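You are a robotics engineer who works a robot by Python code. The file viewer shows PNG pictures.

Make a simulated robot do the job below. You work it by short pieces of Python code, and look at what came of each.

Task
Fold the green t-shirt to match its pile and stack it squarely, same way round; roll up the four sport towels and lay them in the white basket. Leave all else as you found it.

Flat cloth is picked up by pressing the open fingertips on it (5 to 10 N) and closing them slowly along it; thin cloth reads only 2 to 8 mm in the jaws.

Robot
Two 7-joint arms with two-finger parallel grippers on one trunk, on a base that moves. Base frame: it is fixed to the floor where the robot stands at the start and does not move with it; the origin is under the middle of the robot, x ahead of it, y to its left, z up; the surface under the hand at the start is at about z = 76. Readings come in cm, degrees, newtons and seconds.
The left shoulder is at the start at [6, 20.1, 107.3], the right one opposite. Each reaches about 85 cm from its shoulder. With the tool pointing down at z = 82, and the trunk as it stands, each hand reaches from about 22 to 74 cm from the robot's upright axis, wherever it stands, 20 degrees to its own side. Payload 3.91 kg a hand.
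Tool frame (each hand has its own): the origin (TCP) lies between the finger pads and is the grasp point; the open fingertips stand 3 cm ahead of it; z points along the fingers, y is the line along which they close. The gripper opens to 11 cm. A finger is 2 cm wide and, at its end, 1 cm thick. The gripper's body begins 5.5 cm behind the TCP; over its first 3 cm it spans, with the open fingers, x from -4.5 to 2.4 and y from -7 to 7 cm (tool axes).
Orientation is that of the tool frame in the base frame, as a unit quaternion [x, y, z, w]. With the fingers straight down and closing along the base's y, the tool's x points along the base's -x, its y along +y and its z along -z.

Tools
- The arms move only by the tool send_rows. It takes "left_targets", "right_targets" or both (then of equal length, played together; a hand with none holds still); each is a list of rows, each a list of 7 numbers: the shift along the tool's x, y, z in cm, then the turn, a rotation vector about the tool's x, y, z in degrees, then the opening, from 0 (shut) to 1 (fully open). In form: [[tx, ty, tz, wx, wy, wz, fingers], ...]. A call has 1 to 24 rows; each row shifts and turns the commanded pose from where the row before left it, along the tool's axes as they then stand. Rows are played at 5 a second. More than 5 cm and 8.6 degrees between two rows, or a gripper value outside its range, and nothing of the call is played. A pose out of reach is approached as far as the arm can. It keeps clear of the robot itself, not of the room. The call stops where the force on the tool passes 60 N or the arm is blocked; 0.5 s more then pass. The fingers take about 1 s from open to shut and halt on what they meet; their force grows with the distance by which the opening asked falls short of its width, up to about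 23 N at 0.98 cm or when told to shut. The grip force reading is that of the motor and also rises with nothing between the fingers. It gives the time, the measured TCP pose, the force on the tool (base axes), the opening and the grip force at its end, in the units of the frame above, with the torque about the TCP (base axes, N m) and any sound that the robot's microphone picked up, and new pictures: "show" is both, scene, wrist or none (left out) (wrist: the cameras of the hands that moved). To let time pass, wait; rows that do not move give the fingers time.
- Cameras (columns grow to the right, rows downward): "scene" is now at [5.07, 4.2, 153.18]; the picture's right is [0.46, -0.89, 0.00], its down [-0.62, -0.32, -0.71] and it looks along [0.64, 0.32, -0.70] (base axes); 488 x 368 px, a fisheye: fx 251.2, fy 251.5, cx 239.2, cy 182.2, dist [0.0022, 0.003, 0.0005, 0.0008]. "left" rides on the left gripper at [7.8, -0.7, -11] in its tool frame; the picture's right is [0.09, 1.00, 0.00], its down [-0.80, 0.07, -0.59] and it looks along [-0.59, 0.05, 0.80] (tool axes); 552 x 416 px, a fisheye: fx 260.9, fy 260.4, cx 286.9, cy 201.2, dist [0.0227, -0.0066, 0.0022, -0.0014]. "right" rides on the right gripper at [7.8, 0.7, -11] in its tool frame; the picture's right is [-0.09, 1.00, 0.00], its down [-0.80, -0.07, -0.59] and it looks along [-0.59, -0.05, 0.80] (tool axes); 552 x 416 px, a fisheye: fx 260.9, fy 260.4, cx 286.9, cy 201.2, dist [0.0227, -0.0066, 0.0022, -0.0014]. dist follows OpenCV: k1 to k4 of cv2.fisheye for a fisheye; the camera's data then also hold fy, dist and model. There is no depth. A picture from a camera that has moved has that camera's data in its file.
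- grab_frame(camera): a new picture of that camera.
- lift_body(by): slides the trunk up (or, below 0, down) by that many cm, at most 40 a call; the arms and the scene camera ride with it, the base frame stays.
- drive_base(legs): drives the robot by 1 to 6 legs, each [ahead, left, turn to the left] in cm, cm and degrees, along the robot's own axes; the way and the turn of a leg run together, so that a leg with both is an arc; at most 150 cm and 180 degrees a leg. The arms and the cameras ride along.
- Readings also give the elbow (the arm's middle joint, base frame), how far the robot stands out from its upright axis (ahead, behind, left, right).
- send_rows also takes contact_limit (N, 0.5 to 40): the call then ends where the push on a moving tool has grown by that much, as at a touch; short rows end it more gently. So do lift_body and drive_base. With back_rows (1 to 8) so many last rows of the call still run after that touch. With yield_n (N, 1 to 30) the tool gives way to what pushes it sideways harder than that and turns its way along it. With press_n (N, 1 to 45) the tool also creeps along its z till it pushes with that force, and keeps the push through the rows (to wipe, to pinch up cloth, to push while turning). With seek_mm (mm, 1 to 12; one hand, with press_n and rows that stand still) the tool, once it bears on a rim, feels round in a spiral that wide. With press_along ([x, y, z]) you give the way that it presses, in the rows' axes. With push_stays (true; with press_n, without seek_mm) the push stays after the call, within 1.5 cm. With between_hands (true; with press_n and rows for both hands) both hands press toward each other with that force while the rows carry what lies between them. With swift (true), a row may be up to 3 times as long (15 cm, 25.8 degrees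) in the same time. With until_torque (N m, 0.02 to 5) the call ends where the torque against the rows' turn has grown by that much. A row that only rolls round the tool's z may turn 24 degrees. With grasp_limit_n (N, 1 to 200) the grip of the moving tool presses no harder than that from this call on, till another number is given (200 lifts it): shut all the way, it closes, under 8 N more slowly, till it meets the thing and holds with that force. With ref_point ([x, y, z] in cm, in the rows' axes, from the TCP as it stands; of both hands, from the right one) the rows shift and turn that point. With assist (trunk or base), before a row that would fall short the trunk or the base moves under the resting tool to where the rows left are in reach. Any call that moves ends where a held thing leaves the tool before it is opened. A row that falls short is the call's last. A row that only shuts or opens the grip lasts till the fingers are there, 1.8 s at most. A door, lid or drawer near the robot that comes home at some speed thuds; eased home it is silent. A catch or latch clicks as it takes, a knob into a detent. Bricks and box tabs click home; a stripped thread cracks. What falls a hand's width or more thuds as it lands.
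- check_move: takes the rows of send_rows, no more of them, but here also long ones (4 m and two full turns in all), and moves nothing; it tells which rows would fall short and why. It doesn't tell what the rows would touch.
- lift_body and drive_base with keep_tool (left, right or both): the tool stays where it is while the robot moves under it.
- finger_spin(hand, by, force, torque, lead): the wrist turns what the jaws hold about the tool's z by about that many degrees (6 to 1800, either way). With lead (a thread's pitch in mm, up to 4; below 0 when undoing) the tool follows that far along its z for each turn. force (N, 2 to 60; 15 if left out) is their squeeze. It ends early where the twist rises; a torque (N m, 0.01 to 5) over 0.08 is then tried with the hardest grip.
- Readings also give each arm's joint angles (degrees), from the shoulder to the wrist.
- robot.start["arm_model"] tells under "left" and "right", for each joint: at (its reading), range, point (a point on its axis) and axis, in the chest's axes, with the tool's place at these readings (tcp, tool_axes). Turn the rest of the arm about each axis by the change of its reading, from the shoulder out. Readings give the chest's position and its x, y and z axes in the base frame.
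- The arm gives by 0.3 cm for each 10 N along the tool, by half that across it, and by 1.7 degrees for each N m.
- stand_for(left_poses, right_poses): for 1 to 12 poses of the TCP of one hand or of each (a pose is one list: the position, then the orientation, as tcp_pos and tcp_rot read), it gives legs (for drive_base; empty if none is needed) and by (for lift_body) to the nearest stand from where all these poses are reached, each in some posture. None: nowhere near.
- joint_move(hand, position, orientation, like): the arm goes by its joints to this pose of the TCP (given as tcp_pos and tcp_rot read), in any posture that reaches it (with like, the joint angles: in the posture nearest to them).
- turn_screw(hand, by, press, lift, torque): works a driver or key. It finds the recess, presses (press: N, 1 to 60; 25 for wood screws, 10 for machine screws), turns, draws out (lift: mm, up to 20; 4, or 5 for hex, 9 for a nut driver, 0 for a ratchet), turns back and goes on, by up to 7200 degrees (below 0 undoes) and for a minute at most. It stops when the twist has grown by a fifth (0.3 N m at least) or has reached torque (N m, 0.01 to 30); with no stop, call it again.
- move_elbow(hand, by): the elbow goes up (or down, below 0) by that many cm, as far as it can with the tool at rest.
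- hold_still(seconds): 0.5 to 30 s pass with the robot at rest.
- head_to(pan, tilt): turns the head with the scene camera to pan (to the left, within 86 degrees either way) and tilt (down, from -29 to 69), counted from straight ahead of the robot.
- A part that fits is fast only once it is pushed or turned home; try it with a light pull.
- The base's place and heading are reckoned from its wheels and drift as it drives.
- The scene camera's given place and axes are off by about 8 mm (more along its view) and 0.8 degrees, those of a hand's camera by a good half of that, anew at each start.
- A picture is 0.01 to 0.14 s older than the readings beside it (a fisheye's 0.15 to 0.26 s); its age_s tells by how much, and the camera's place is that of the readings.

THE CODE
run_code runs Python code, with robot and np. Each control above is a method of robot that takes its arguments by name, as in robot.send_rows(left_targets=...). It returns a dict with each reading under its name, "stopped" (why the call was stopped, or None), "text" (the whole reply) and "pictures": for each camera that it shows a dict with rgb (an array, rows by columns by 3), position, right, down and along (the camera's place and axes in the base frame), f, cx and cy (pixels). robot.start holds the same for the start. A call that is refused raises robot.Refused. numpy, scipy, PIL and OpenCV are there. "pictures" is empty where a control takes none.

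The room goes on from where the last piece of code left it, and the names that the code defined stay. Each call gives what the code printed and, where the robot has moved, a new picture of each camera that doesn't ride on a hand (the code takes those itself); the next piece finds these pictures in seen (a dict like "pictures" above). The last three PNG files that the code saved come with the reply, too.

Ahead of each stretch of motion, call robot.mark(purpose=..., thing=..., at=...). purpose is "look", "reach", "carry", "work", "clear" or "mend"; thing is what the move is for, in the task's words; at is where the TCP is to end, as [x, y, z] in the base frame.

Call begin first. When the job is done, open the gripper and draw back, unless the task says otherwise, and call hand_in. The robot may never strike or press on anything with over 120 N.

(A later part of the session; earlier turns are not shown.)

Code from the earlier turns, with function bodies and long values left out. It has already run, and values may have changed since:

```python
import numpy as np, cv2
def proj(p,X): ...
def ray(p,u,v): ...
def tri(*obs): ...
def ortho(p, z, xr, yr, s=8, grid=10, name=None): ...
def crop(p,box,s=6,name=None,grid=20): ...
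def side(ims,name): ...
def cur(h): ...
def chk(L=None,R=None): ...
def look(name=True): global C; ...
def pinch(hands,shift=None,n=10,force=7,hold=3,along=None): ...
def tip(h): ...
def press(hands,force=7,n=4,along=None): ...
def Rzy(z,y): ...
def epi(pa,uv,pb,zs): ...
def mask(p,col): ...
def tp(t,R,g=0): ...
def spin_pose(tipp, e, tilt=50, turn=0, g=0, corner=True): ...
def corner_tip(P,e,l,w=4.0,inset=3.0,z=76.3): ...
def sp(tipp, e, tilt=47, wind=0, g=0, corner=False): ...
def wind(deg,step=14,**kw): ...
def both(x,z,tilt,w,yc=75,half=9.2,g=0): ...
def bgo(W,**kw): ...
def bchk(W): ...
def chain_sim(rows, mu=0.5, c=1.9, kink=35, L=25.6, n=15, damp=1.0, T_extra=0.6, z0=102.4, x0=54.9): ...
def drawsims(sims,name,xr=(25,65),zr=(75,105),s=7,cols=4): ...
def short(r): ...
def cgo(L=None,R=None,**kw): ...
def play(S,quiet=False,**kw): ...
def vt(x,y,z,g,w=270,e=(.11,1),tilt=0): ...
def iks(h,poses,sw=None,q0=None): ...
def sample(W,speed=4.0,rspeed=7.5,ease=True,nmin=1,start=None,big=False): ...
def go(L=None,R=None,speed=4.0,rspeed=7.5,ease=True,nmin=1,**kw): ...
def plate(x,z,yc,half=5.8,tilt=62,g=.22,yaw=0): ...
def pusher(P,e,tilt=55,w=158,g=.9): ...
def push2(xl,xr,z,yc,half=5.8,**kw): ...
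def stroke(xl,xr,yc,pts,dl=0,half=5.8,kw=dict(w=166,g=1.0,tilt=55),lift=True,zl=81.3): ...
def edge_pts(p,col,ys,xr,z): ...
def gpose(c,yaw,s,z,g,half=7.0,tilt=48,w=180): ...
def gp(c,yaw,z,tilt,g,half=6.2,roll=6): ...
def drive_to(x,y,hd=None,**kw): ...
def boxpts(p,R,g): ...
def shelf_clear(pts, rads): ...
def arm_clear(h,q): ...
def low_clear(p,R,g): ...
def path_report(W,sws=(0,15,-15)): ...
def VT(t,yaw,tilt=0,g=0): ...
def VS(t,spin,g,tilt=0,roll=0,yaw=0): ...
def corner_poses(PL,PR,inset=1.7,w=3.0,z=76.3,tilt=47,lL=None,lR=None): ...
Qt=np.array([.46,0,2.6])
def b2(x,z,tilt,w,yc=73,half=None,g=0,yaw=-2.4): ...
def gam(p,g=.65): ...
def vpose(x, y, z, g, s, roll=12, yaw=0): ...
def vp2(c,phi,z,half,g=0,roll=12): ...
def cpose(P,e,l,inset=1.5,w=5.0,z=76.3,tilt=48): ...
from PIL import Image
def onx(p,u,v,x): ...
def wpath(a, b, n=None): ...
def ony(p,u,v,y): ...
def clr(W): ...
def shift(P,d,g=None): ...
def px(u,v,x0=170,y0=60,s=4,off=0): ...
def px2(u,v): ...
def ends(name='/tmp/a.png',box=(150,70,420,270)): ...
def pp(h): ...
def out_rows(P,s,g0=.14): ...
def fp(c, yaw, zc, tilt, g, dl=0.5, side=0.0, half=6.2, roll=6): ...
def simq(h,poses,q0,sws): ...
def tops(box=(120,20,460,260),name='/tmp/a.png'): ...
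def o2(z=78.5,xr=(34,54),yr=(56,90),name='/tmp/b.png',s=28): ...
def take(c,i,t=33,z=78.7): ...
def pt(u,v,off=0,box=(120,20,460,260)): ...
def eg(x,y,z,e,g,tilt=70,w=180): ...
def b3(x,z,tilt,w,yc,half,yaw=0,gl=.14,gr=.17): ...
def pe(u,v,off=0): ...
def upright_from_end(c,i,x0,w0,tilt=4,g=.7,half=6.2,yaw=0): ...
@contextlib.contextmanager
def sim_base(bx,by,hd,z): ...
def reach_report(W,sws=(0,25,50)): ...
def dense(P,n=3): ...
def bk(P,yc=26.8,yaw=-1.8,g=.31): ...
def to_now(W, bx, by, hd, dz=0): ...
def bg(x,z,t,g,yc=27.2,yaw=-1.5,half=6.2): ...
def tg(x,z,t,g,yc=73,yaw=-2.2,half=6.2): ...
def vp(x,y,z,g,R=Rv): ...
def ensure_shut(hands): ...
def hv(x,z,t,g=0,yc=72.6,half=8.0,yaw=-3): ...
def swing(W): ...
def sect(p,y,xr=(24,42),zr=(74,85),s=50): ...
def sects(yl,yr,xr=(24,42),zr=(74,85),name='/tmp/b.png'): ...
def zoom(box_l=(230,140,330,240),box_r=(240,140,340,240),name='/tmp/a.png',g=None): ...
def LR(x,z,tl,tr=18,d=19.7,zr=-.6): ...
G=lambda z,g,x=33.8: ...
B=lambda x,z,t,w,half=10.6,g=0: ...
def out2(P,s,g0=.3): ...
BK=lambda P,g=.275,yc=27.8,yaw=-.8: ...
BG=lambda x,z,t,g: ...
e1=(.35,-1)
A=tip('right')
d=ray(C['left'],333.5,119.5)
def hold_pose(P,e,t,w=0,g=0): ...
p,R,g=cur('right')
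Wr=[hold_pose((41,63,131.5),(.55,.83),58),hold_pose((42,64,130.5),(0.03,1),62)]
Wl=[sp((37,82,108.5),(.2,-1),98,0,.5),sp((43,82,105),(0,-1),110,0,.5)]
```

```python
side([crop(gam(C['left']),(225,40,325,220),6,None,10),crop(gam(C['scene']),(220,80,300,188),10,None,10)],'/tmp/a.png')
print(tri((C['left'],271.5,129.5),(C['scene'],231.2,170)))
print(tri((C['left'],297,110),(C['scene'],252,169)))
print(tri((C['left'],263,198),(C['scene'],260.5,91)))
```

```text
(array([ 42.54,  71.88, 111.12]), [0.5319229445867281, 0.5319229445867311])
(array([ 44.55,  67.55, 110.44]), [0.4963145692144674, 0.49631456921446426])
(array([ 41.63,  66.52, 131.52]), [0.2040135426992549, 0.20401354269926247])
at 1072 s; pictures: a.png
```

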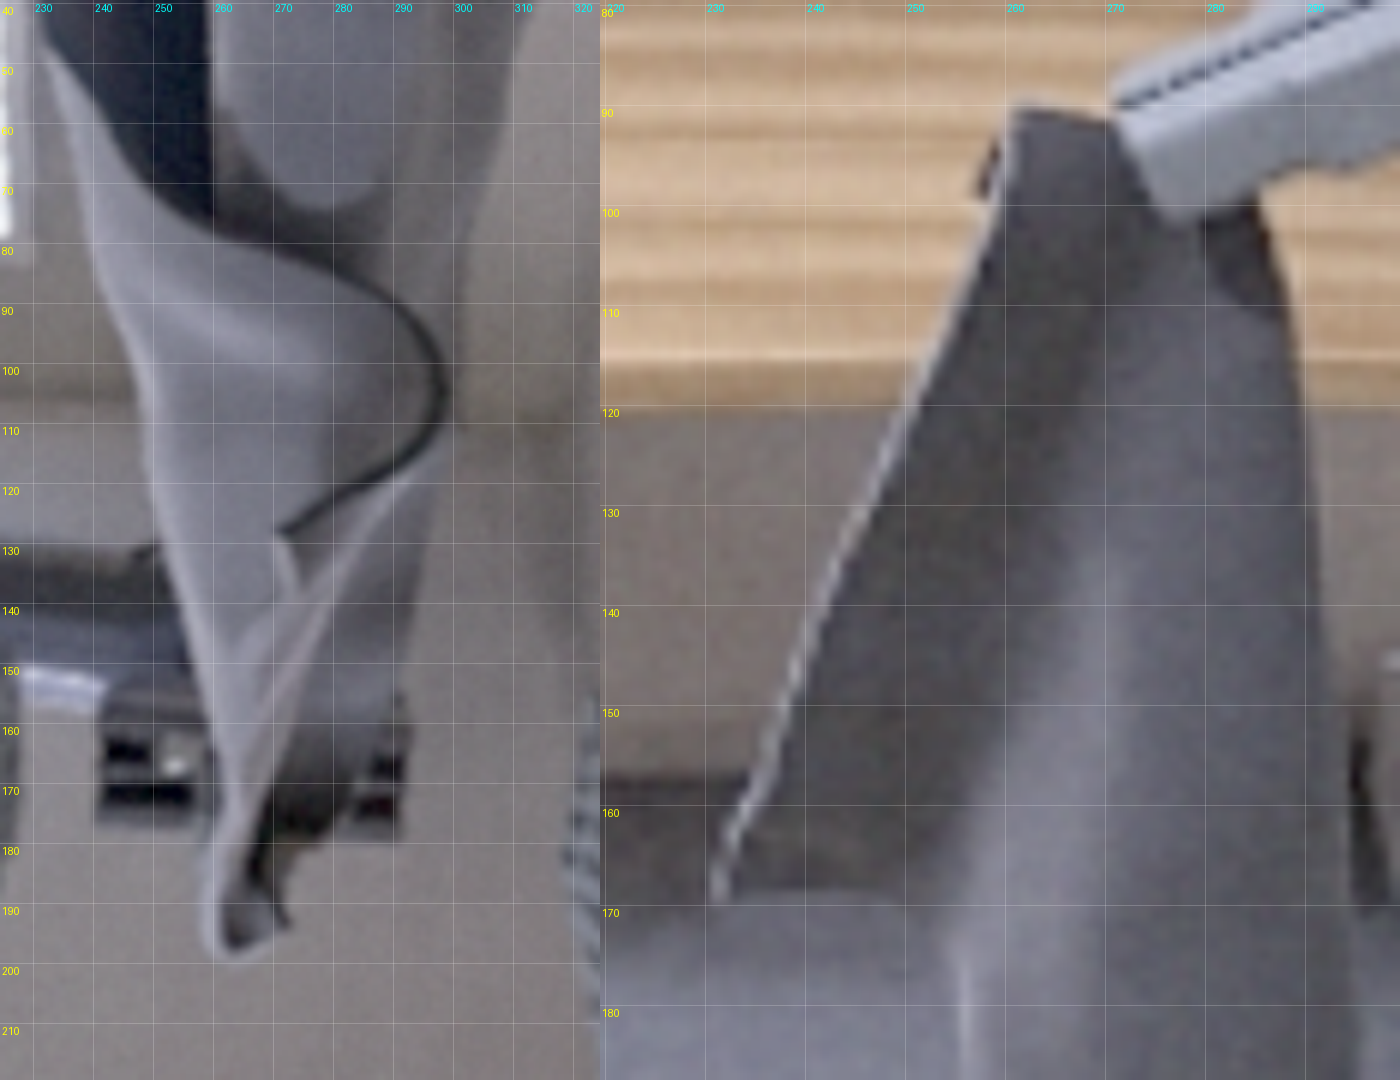

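```python
e2=(.3,-1); Pg=sp((43.4,69.4,113.4),e2,118,0,.34); zg=Pg[1].apply([0,0,1])
cgo(L=[shift(Pg,-7.5*zg,.36),shift(Pg,-4.5*zg)],speed=3)
look(); side([crop(gam(C['left']),(220,60,360,240),6,None,10),crop(gam(C['scene']),(190,100,300,208),10,None,10)],'/tmp/a.png')
```

```text
t 1074.2 stopped: None
left [ 41.59  75.73 109.97] z [ 0.25 -0.85  0.47] y [0.96 0.28 0.  ] F [-3.6, 2.3, 0.2] open 3.87 gf 0.0 elb [26.9, 103.8, 128.2] q [12.2, 44.7, 4.8, 117.3, 99.0, 93.0, -169.0]
right [ 41.92  61.87 132.12] z [ 0.02  0.88 -0.47] y [-1.    0.03  0.  ] F [0.5, 0.1, -0.3] open 0.38 gf 23.1 elb [10.1, 43.0, 138.9] q [-19.2, 16.2, -14.7, 70.4, 45.9, 90.0, -83.7]
["left joints allow a turn about the tool's z of: [0.0, -340.0]"]
at 1075 s; pictures: scene, a.png
```

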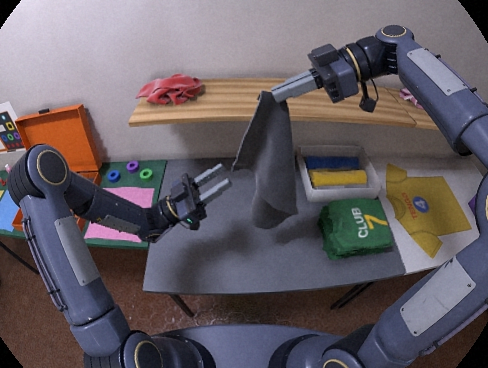

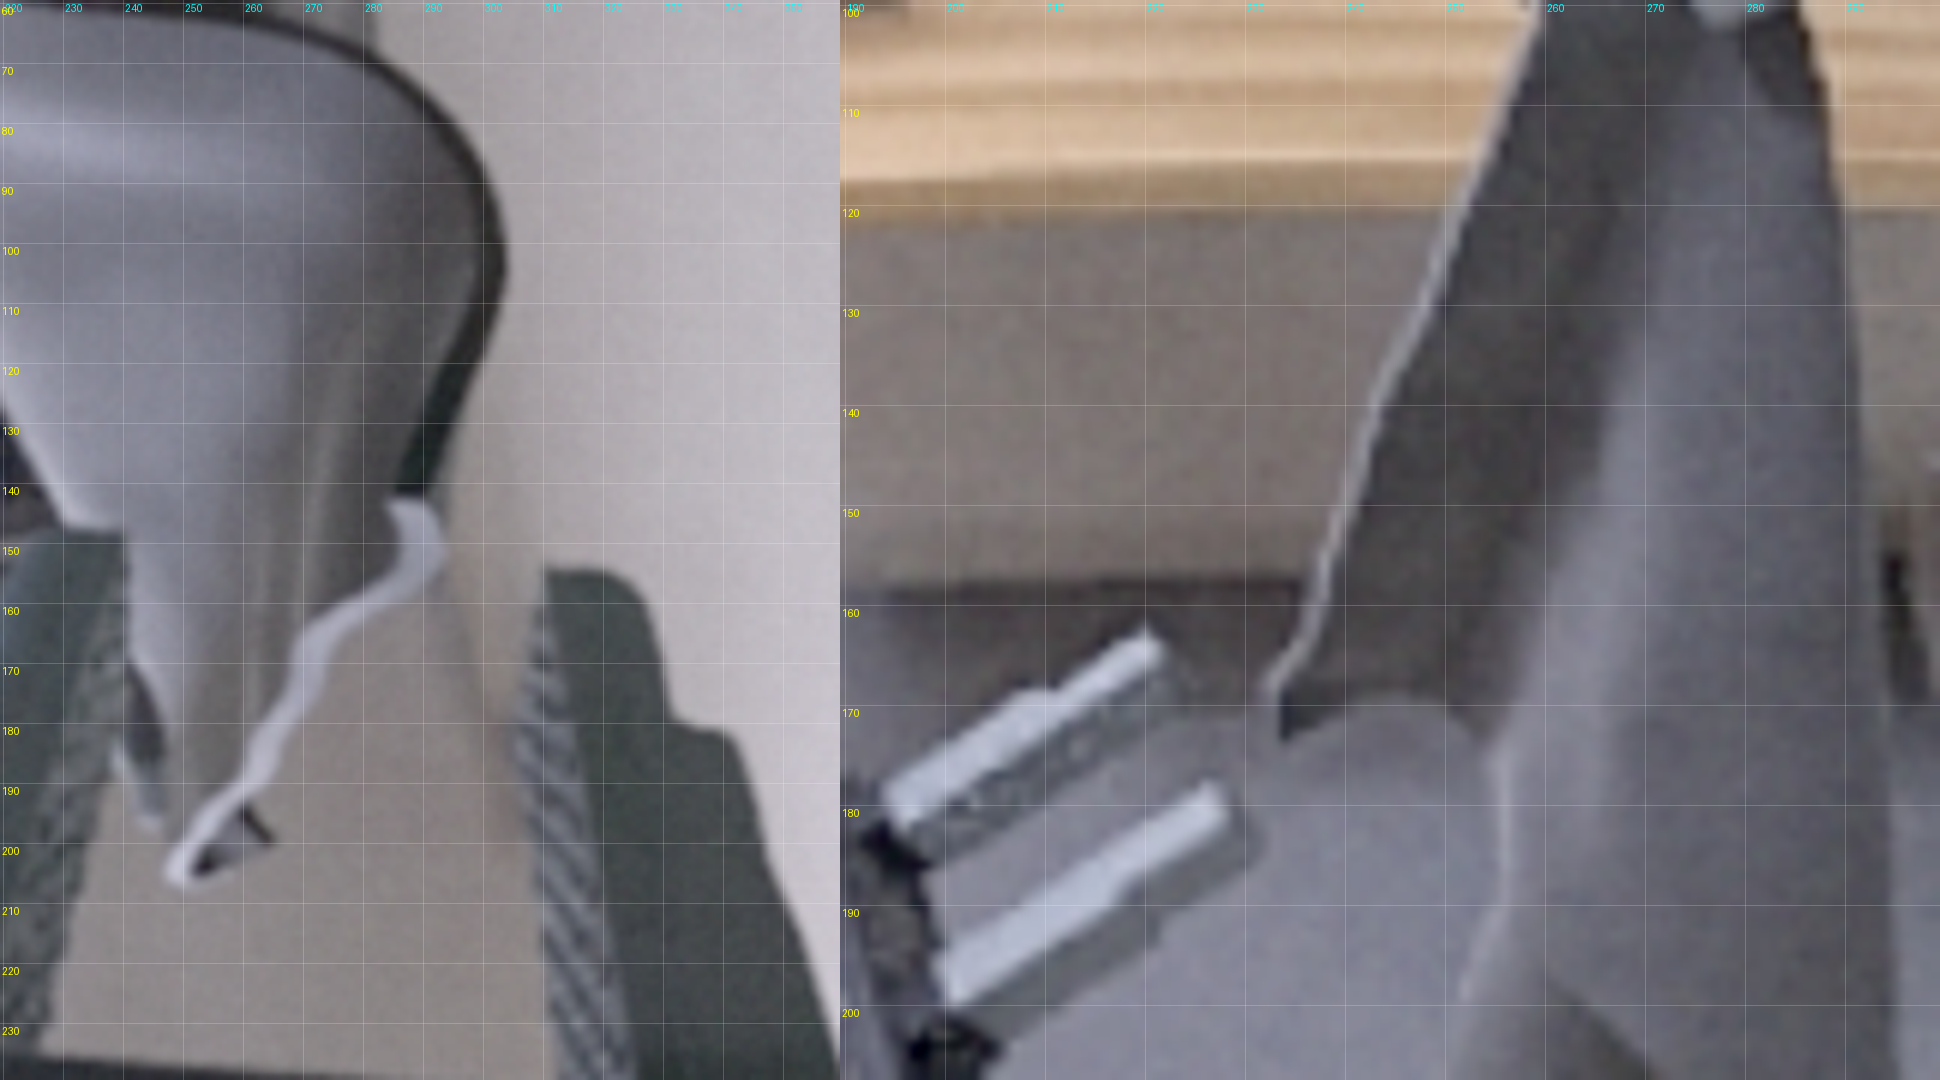

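```python
Bc,err=tri((C['left'],287,143),(C['scene'],233.7,173)); print(Bc,err, tri((C['left'],302,112),(C['scene'],246,169)))
Pg=sp(Bc+np.array([.85,-2.7,2.6]),e2,118,0,.33); print(Pg[0]+3*zg)
cgo(L=[Pg],speed=1.8)
play({'left':[shift(Pg,(0,0,0),g) for g in (.2,.08,0,0,0)]}); ensure_shut(['left'])
look(); side([crop(gam(C['left']),(220,60,360,240),6,None,10),crop(gam(C['scene']),(190,100,300,208),10,None,10)],'/tmp/a.png')
```

```text
[ 43.02  71.76 110.53] [0.22207709983723026, 0.2220770998372053] (array([ 44.57,  69.05, 110.4 ]), [0.5036148517914282, 0.5036148517914538])
[ 43.87  69.06 113.13]
t 1076.4 stopped: None
left [ 43.06  71.54 111.67] z [ 0.26 -0.85  0.47] y [ 0.96  0.29 -0.  ] F [-3.3, 2.1, 0.1] open 3.58 gf 0.1 elb [27.4, 101.9, 128.6] q [7.3, 45.3, 8.3, 115.1, 105.6, 87.9, -168.9]
right [ 41.9   61.85 132.13] z [ 0.02  0.88 -0.47] y [-1.    0.03  0.  ] F [0.3, 0.1, -0.4] open 0.38 gf 22.7 elb [10.1, 43.0, 138.9] q [-19.3, 16.2, -14.7, 70.4, 45.9, 90.0, -83.7]
["left joints allow a turn about the tool's z of: [0.0, -340.0]"]
t 1078.7 stopped: None
left [ 43.16  71.63 111.72] z [ 0.26 -0.85  0.47] y [ 0.96  0.29 -0.  ] F [-3.4, 2.1, 0.0] open 0.32 gf 23.1 elb [27.3, 101.9, 128.6] q [7.4, 45.2, 8.3, 114.9, 105.5, 87.8, -168.7]
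right [ 41.91  61.86 132.12] z [ 0.02  0.88 -0.47] y [-1.    0.03  0.  ] F [0.3, 0.1, -0.4] open 0.38 gf 22.5 elb [10.1, 43.0, 138.9] q [-19.3, 16.2, -14.7, 70.4, 45.9, 90.0, -83.7]
["left joints allow a turn about the tool's z of: [0.0, -340.0]"]
at 1079 s; pictures: scene, a.png
```

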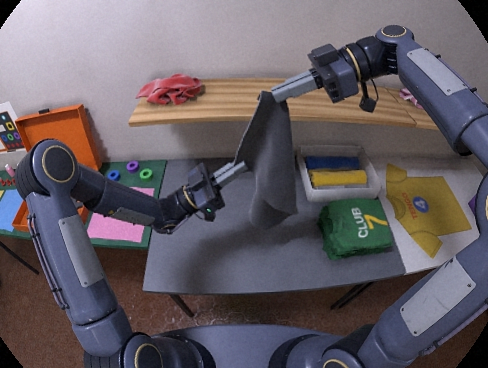

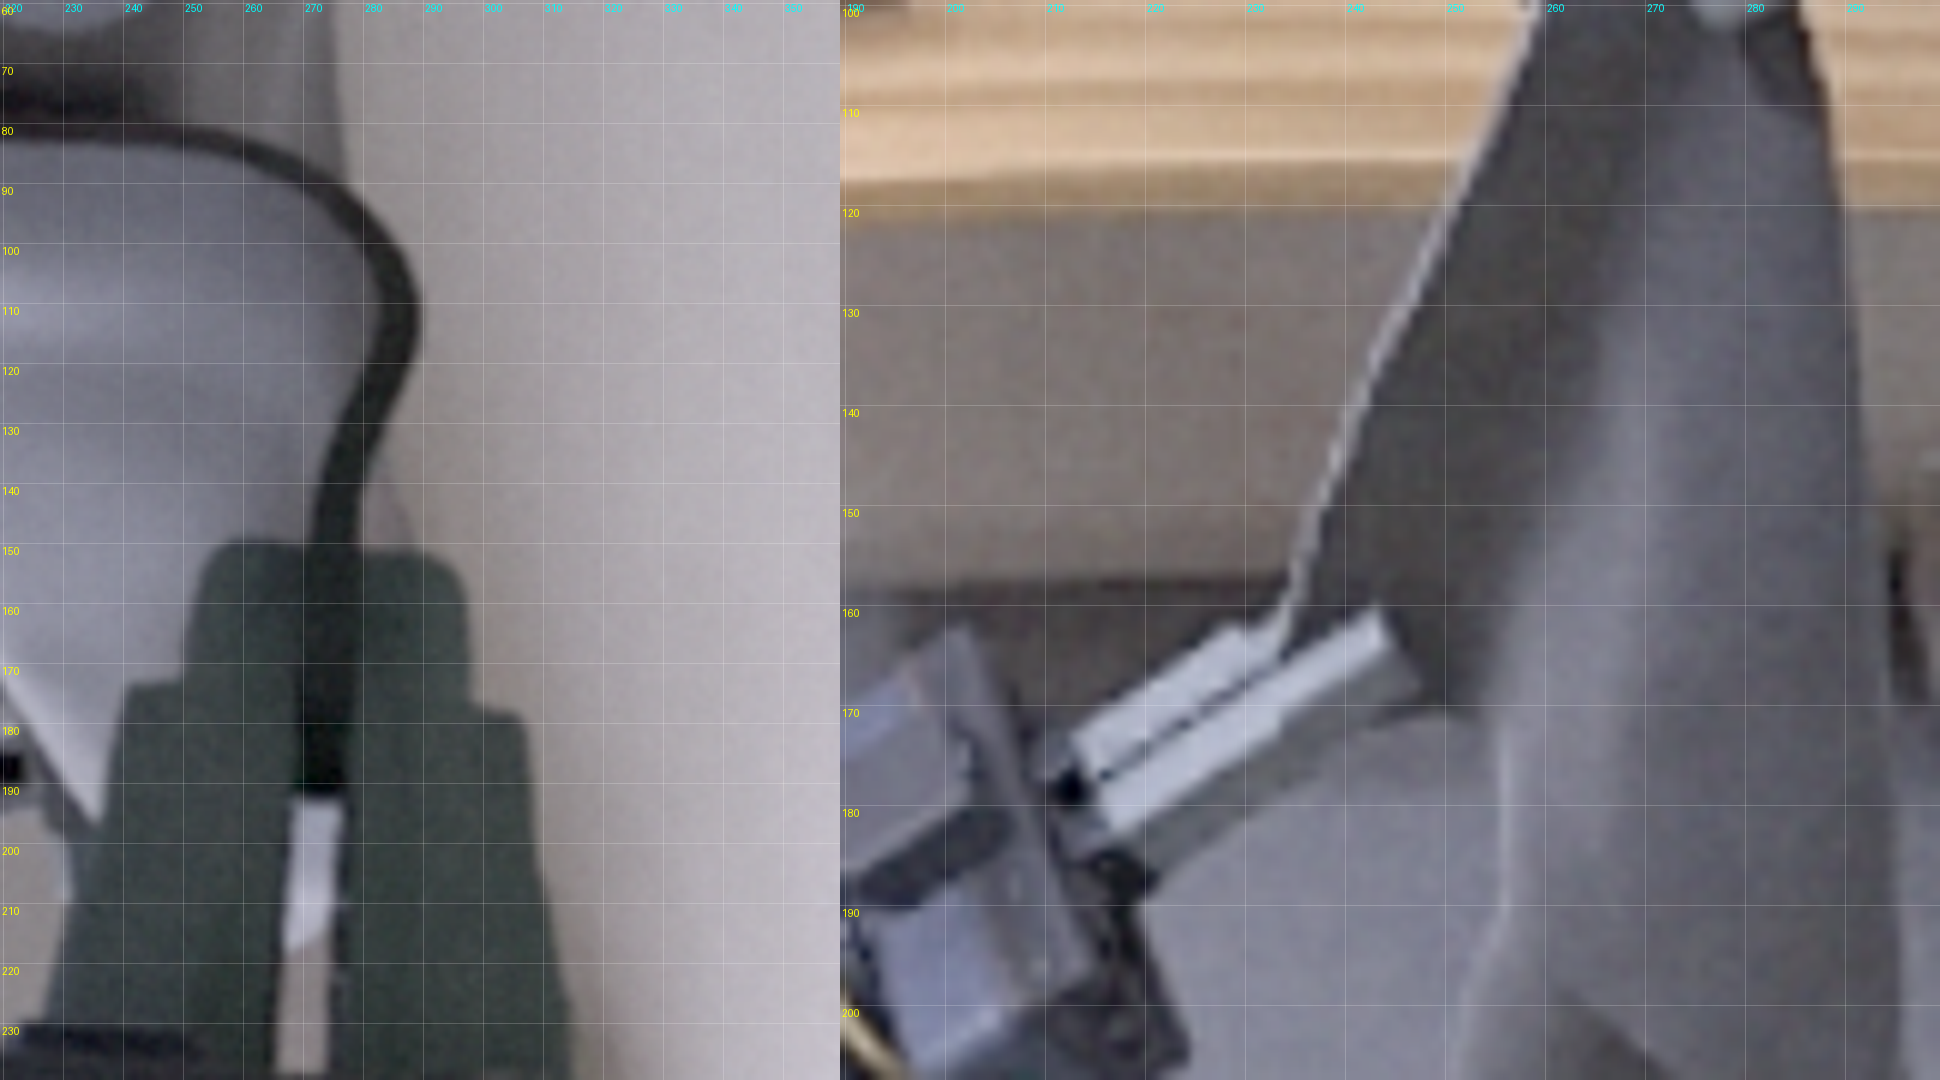

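```python
robot.mark(purpose='work',thing='grey sport towel',at=[45,85,117])
def padp(P,e,t,w=0,g=0,back=1.5):
    R=sp((0,0,0),e,t,w)[1]; return (np.array(P,float)-(3-back)*R.apply([0,0,1]),R,g)
Wl=[];Wr=[]
for a,d,cx,cy,cz,tl,tr,ex in ((52,19.4,43.3,69,120,105,66,.2),(33,19.6,44,70.7,118.8,93,70,.1),(15,20,44.6,72,117.7,82,75,0),(0,20.5,45,73,117,74,78,-.03)):
    u=np.array([0.03,np.cos(np.radians(a)),-np.sin(np.radians(a))]); c_=np.array([cx,cy,cz])
    Wl.append(padp(c_+u*d/2,(ex,-1),tl)); Wr.append(hold_pose(c_-u*d/2,(.03,1),tr))
cgo(Wl,Wr,speed=3)
look(); ends('/tmp/a.png',(100,20,460,290)); crop(gam(C['scene']),(150,110,330,260),7,'/tmp/b.png',0)
```

```text
t 1080.7 stopped: None
left [ 45.28  84.57 117.38] z [-0.02 -0.96 -0.28] y [ 1.   -0.02  0.  ] F [-3.7, -5.7, -1.3] open 0.32 gf 22.8 elb [17.0, 103.0, 136.0] q [5.2, 23.5, -7.2, 87.6, 55.0, 86.6, -114.2]
right [ 44.66  60.7  117.99] z [ 0.03  0.98 -0.2 ] y [-1.    0.03  0.  ] F [0.0, 7.7, 0.2] open 0.38 gf 22.7 elb [16.0, 41.6, 136.2] q [-4.3, 26.1, -12.6, 89.6, 63.5, 85.3, -116.5]
["left joints allow a turn about the tool's z of: [60.0, -290.0]", "right joints allow a turn about the tool's z of: [290.0, -60.0]"]
at 1083 s; pictures: scene, a.png, b.png
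```

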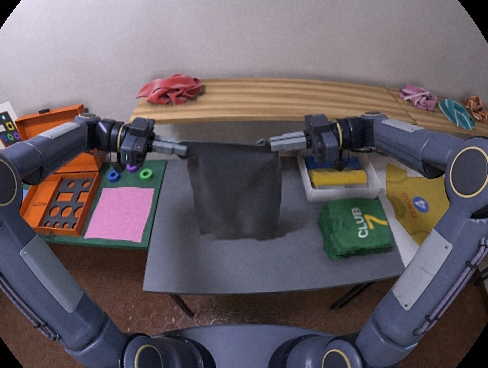

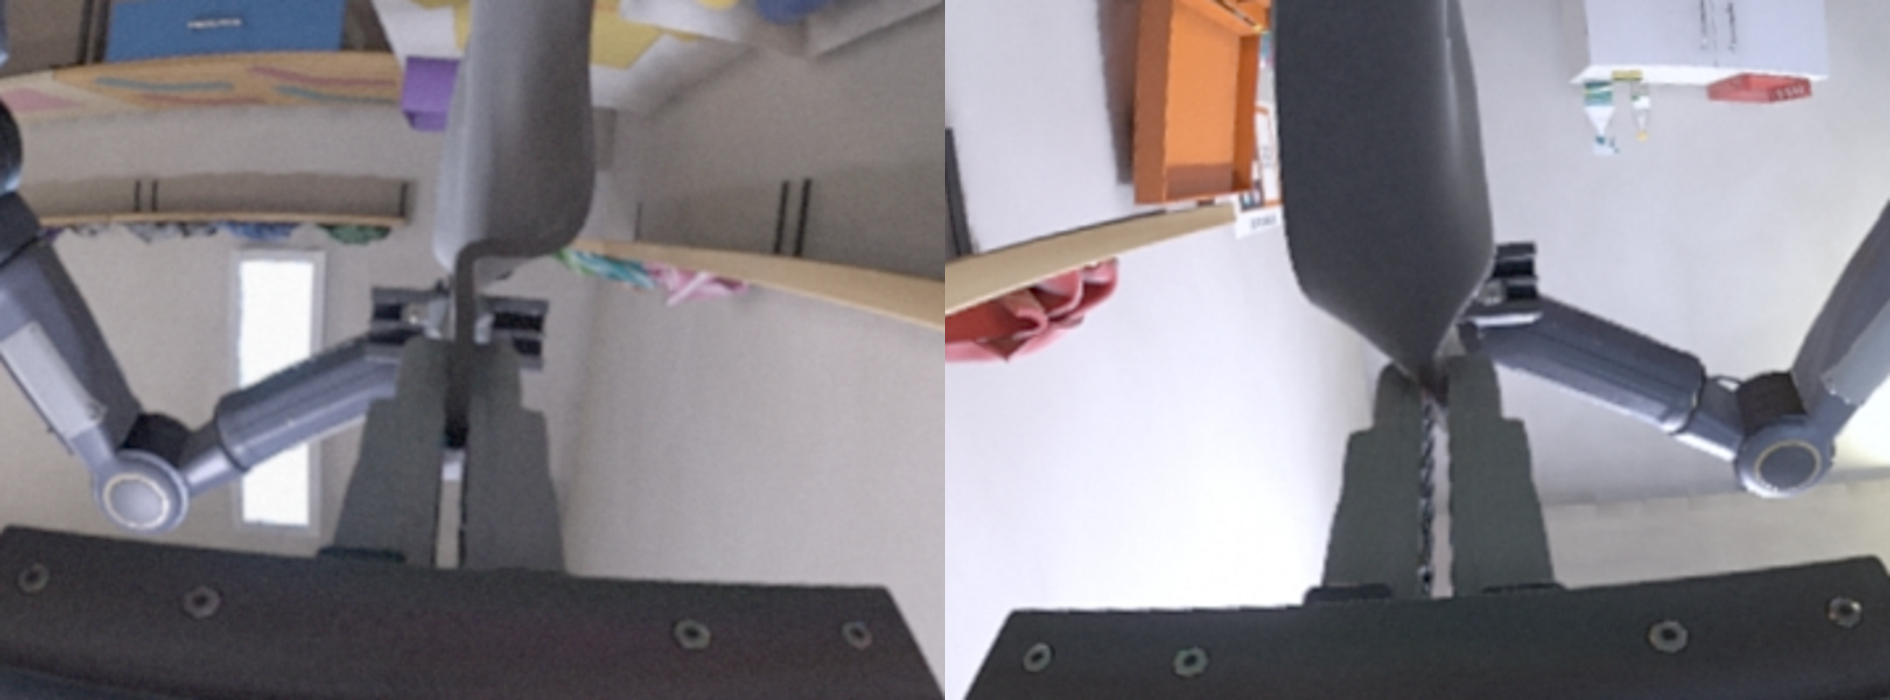

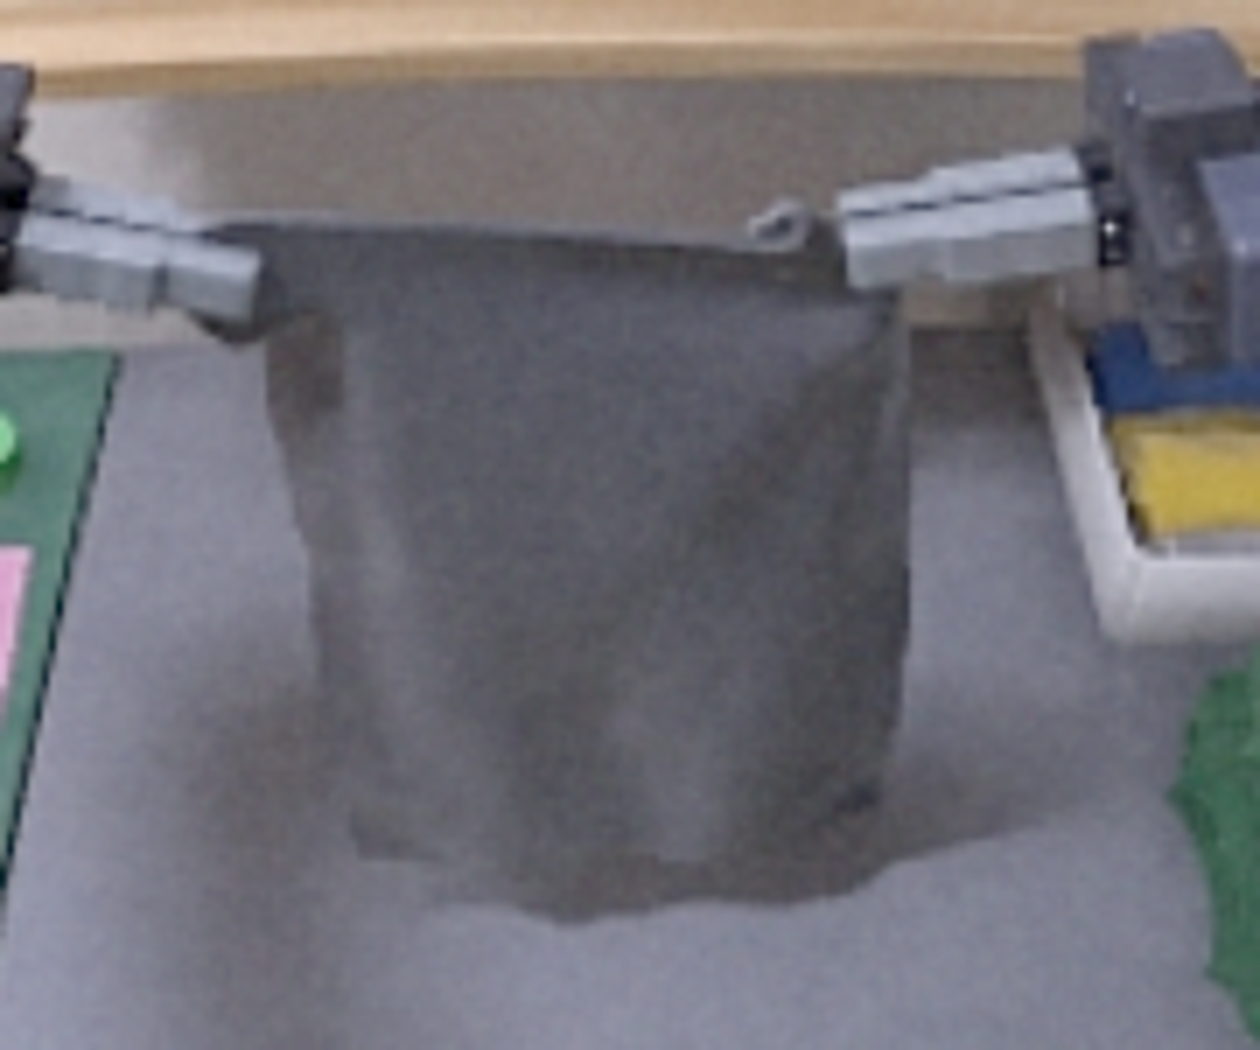

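```python
print(onx(C['scene'],230,233,45),onx(C['scene'],201,232,45),onx(C['scene'],277,225,45))
def LG(x,z,tl,tr,ex,d=19.9,yc=74,g=0):
    return (padp((x+.3,yc+d/2,z),(ex,-1),tl,0,g),hold_pose((x-.3,yc-d/2,z),(ex,1),tr,0,g))
W1=[LG(38,117,72,76,0,yc=73.5),LG(31.5,115.2,70,72,0)]
W2=[LG(35.5,112.5,68,70,.05),LG(41,107.5,64,66,.15),LG(48,99,58,60,.3),LG(55,90.5,52,53,.45),LG(61,83.5,46,46,.6),LG(65.5,78.8,42,42,.7)]
clr(W1+W2); print([low_clear(*w[1]) for w in W2]); print(bchk(W1+W2)['text']); reach_report(W2)
```

```text
[45.   73.43 79.97] [45.   82.87 81.15] [45.   58.27 83.64]
[110.4, 110.3] [17.3, 16.3]
[109.1, 109.4] [23.6, 22.6]
[106.9, 107.2] [20.0, 19.0]
[102.8, 103.2] [14.7, 14.1]
[95.8, 96.3] [9.7, 8.8]
[88.8, 89.6] [11.6, 10.6]
[83.4, 84.5] [17.8, 16.7]
[79.7, 80.8] [22.3, 21.1]
[(99, 99, np.float64(41.9)), (99, 99, np.float64(46.8)), (99, 99, np.float64(53.1)), (99, 99, np.float64(59.7)), (99, 99, np.float64(65.5)), (99, 99, np.float64(69.9))]
every row is in reach
every row is in reach
   left [(0, np.float64(10.6), np.float64(0.0), 62), (25, np.float64(11.1), np.float64(0.0), 62), (50, np.float64(11.7), np.float64(0.0), 62)]
   right [(0, np.float64(9.3), np.float64(0.0), 61), (25, np.float64(9.6), np.float64(0.0), 61), (50, np.float64(10.0), np.float64(0.0), 61)]
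at 1085 s; pictures: scene
```

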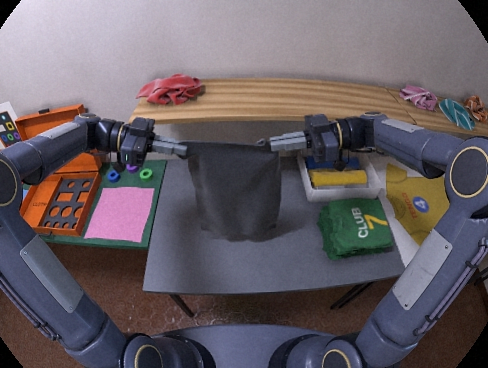

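```python
W2=[LG(35.5,112.8,68,70,.05),LG(41.5,108,64,66,.15),LG(49.5,100,58,60,.35),LG(57.5,91.5,52,53,.55),LG(64.5,84,47,47,.75),LG(69.5,78.6,43,43,.9)]
clr(W2[-3:]); print(bchk(W1+W2)['text']); reach_report(W2); Bx=boxpts(*W2[-1][1]); print(Bx[:,1].min())
bgo(W1,speed=3); bgo(W2,speed=4.5)
look(); ortho(gam(C['scene']),76.3,(24,80),(50,98),16,5,'/tmp/o.png'); ends('/tmp/a.png',(100,20,460,290))
```

```text
[89.8, 90.6] [10.3, 9.4]
[83.6, 84.7] [17.4, 16.3]
[79.3, 80.4] [22.5, 21.4]
every row is in reach
every row is in reach
   left [(0, np.float64(9.6), np.float64(0.0), 54), (25, np.float64(10.0), np.float64(0.0), 54), (50, np.float64(10.3), np.float64(0.0), 54)]
   right [(0, np.float64(8.2), np.float64(0.0), 52), (25, np.float64(8.4), np.float64(0.0), 52), (50, np.float64(8.7), np.float64(0.0), 52)]
48.986627655121964
t 1087.0 stopped: None
left [ 31.75  85.36 115.66] z [-0.   -0.94 -0.34] y [ 1.  0. -0.] F [-3.6, -5.8, -1.0] open 0.32 gf 23.0 elb [5.1, 103.5, 138.9] q [7.1, 2.5, -8.9, 115.4, 49.6, 82.0, -120.7]
right [ 31.23  61.72 116.35] z [ 0.    0.95 -0.31] y [-1. -0. -0.] F [0.4, 8.3, 0.1] open 0.38 gf 23.4 elb [4.6, 40.4, 139.0] q [-9.4, 6.0, -15.0, 115.8, 54.8, 77.7, -119.7]
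["left joints allow a turn about the tool's z of: [50.0, -290.0]", "right joints allow a turn about the tool's z of: [290.0, -50.0]"]
t 1090.9 stopped: None
left [69.28 84.   80.05] z [ 0.45 -0.53 -0.72] y [ 0.76  0.65 -0.01] F [-2.7, -11.1, 0.1] open 0.35 gf 22.7 elb [35.9, 94.1, 115.1] q [1.2, 75.2, -18.6, 53.6, 61.0, 37.5, -99.2]
right [68.29 62.8  80.93] z [ 0.45  0.52 -0.73] y [-0.75  0.66  0.01] F [2.4, 13.6, 1.3] open 0.38 gf 23.1 elb [34.3, 53.2, 115.4] q [-9.6, 78.5, -25.3, 52.7, 66.9, 37.7, -96.2]
["left joints allow a turn about the tool's z of: [130.0, -270.0]", "right joints allow a turn about the tool's z of: [270.0, -80.0]"]
at 1091 s; pictures: scene, o.png, a.png
```

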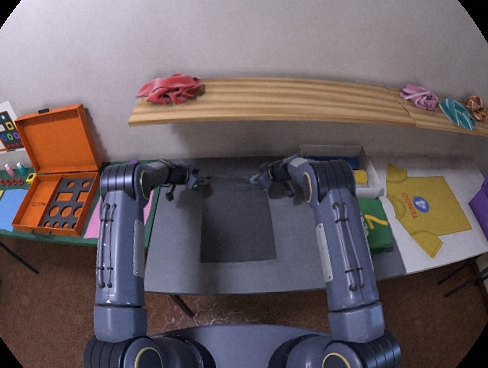

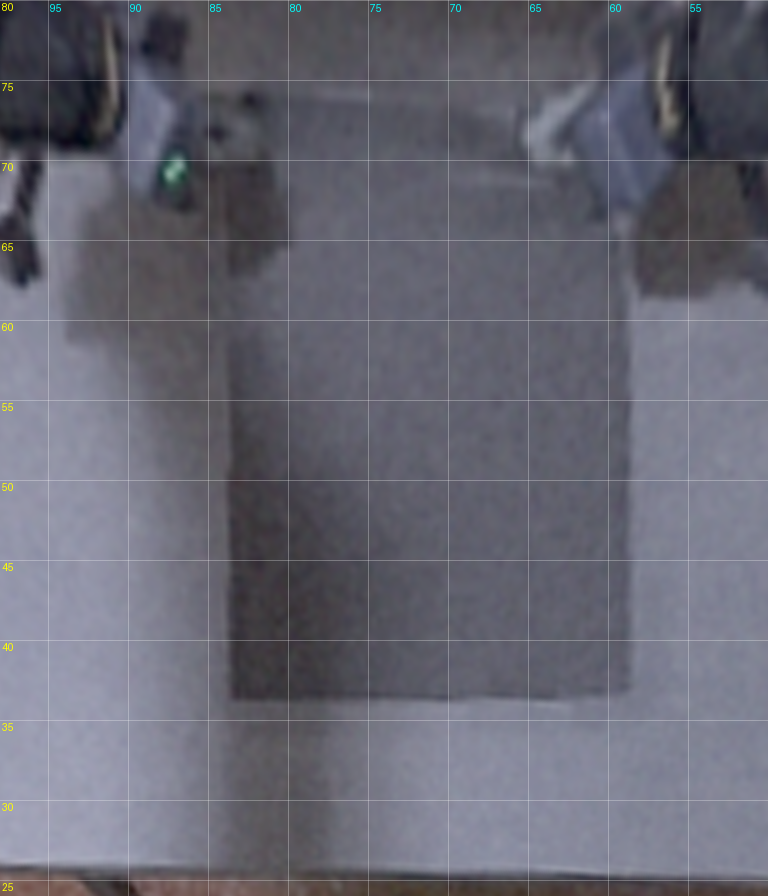

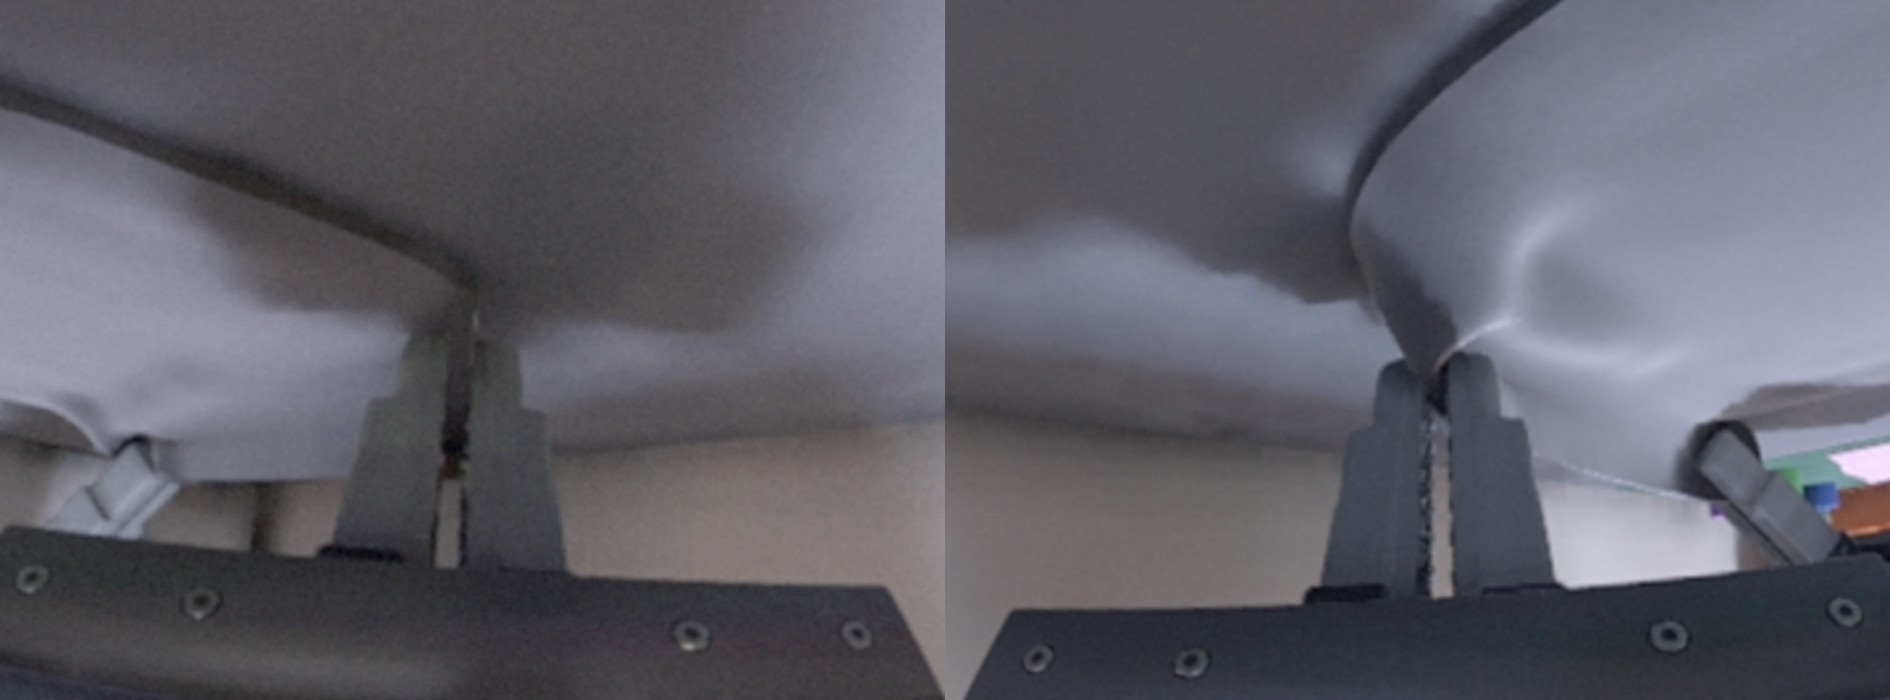

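```python
robot.mark(purpose='clear',thing='grey sport towel',at=[62,85,86])
L0,R0_=cur('left'),cur('right')
bgo([(shift(L0,(0,-.2,0),.15),shift(R0_,(0,.2,0),.15)),(shift(L0,(0,-.2,.1),.34),shift(R0_,(0,.2,.1),.34))],nmin=4,ease=False)
PL=np.array([36.9,83.5]);PR=np.array([37.2,58.7]); eL=np.array([.01,-1.]);eR=np.array([-.01,1.]); lw=np.array([1,.01])
cl=cpose(PL,eL,lw,1.5,5.0);cr=cpose(PR,eR,lw,1.5,5.0)
robot.mark(purpose='reach',thing='grey sport towel',at=[40,84,79])
bgo([(shift(L0,(-1,1.5,3),.36),shift(R0_,(-1,-1,3.5),.36)),(shift(cl,(14,1,9)),shift(cr,(14,4,10))),(shift(cl,(0,0,2.5)),shift(cr,(0,3.5,5)))])
look(); ortho(gam(C['scene']),76.3,(24,80),(50,98),16,5,'/tmp/o.png'); o2(76.3,(30,50),(54,88)); ortho(gam(C['scene']),80,(26,58),(30,62),25,2,'/tmp/a.png')
```

```text
t 1092.3 stopped: None
left [69.35 84.5  79.9 ] z [ 0.45 -0.51 -0.73] y [ 0.75  0.66 -0.  ] F [-0.8, 1.8, 0.2] open 3.78 gf 0.0 elb [36.0, 93.5, 115.2] q [0.2, 75.6, -21.3, 53.7, 63.4, 37.7, -99.6]
right [68.33 62.32 81.01] z [ 0.46  0.5  -0.74] y [-0.74  0.67 -0.01] F [0.9, 1.0, 1.2] open 3.68 gf 0.0 elb [34.2, 53.2, 115.7] q [-9.8, 78.3, -25.7, 53.2, 66.6, 36.8, -96.3]
["left joints allow a turn about the tool's z of: [130.0, -270.0]", "right joints allow a turn about the tool's z of: [270.0, -80.0]"]
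t 1095.8 stopped: None
left [39.9  83.56 81.44] z [ 0.02 -0.74 -0.67] y [1.   0.02 0.  ] F [-2.1, 1.7, -0.2] open 4.96 gf 0.1 elb [30.1, 102.0, 125.0] q [9.6, 52.8, -11.1, 106.9, 58.0, 43.9, -155.3]
right [40.34 62.24 83.96] z [-0.01  0.74 -0.67] y [-1. -0.  0.] F [0.6, 0.2, 0.3] open 4.9 gf 0.1 elb [28.6, 45.8, 126.7] q [-4.7, 54.1, -17.9, 103.9, 61.1, 49.8, -150.7]
["left joints allow a turn about the tool's z of: [110.0, -330.0]", "right joints allow a turn about the tool's z of: [330.0, -120.0]"]
at 1096 s; pictures: scene, o.png, b.png, a.png
```

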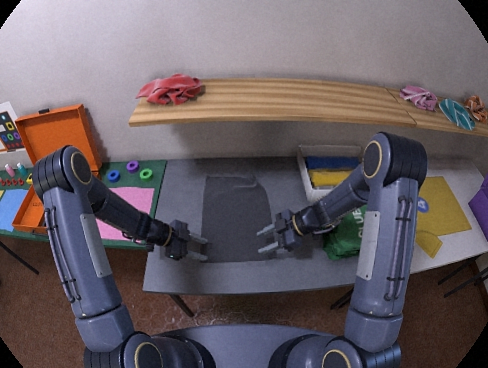

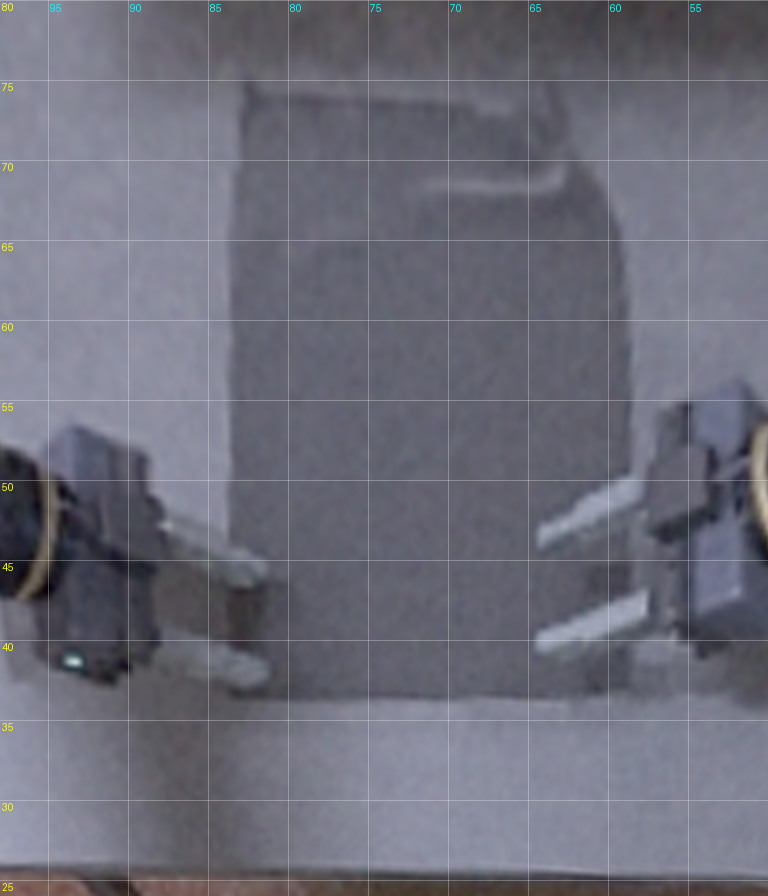

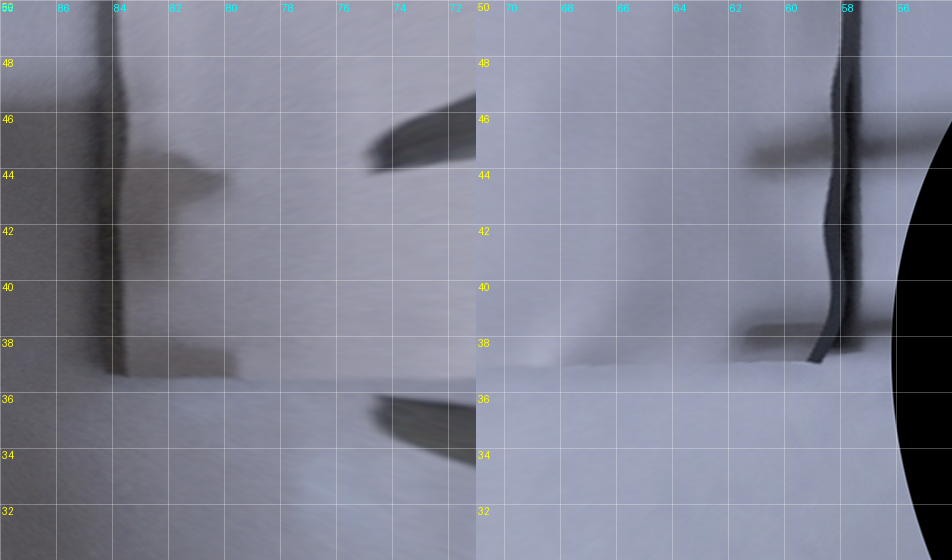

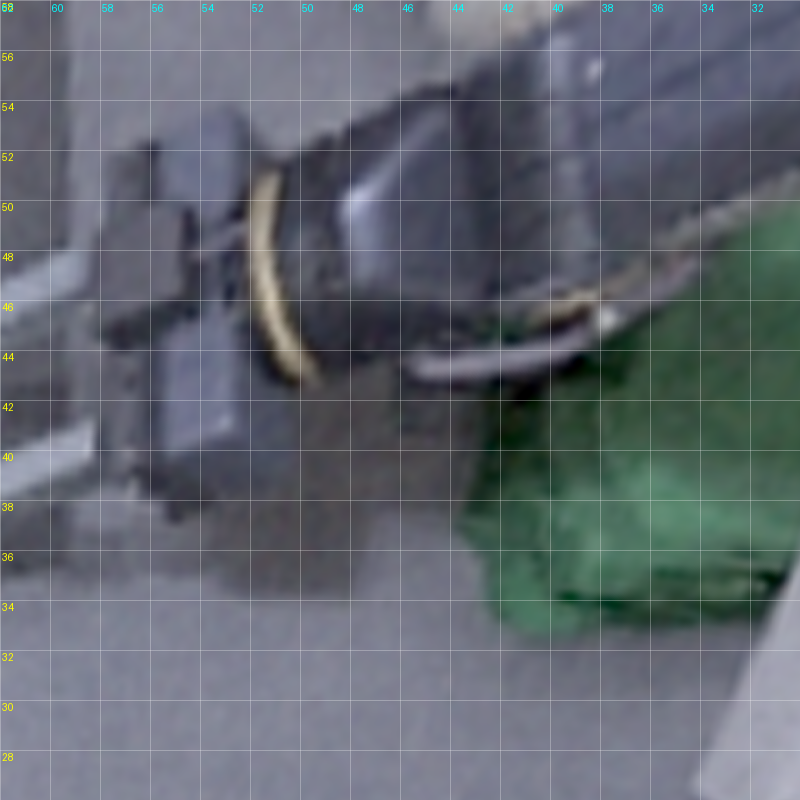

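```python
PL=np.array([36.65,83.75]); cl=cpose(PL,eL,lw,1.55,5.0,76.5)
cgo(L=[cl],speed=1.2)
r=press(['left']); r=pinch(['left']); ensure_shut(['left'])
P=cur('left'); robot.mark(purpose='work',thing='grey sport towel',at=[41,88,79.5])
cgo(L=[shift(P,(0,0,.5)),shift(P,(.7,2,.55)),shift(P,(1.4,4,.55))],speed=1.2)
look(); ortho(gam(C['scene']),76.3,(24,80),(50,98),16,5,'/tmp/o.png'); o2(76.3,(30,50),(56,92)); ends('/tmp/a.png')
```

```text
t 1096.9 stopped: None
left [39.81 83.84 79.18] z [ 0.   -0.75 -0.67] y [1.   0.01 0.  ] F [-2.6, 1.9, 0.4] open 4.96 gf 0.0 elb [31.2, 102.6, 122.8] q [12.0, 56.5, -10.3, 104.7, 58.0, 43.8, -157.7]
right [40.34 62.24 83.98] z [-0.01  0.74 -0.67] y [-1. -0.  0.] F [0.6, 0.1, 0.3] open 4.9 gf 0.0 elb [28.6, 45.8, 126.7] q [-4.7, 54.1, -17.9, 103.9, 61.2, 49.8, -150.7]
["left joints allow a turn about the tool's z of: [110.0, -340.0]"]
t 1107.6 stopped: None
left [39.87 83.87 78.99] z [ 0.   -0.75 -0.66] y [1.   0.01 0.  ] F [-0.6, 1.5, 6.5] open 0.7 gf 4.7 elb [31.3, 102.8, 122.5] q [12.5, 56.9, -9.9, 104.3, 57.7, 43.9, -157.8]
right [40.34 62.23 83.98] z [-0.01  0.74 -0.67] y [-1. -0.  0.] F [0.6, 0.3, 0.3] open 4.9 gf 0.1 elb [28.6, 45.8, 126.7] q [-4.7, 54.1, -17.9, 103.9, 61.1, 49.8, -150.7]
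["left joints allow a turn about the tool's z of: [110.0, -340.0]"]
reshut left 23.0 0.42
t 1110.9 stopped: None
left [41.17 87.82 79.31] z [ 0.   -0.74 -0.67] y [ 1.  0. -0.] F [-2.2, 1.2, 0.2] open 0.38 gf 22.7 elb [30.8, 103.9, 122.6] q [14.7, 56.0, -12.8, 99.9, 52.6, 49.2, -154.6]
right [40.34 62.25 83.98] z [-0.01  0.74 -0.67] y [-1. -0.  0.] F [0.5, 0.2, 0.3] open 4.9 gf 0.1 elb [28.6, 45.8, 126.7] q [-4.7, 54.1, -17.9, 103.9, 61.1, 49.8, -150.7]
["left joints allow a turn about the tool's z of: [100.0, -340.0]"]
at 1111 s; pictures: scene, o.png, b.png, a.png
```

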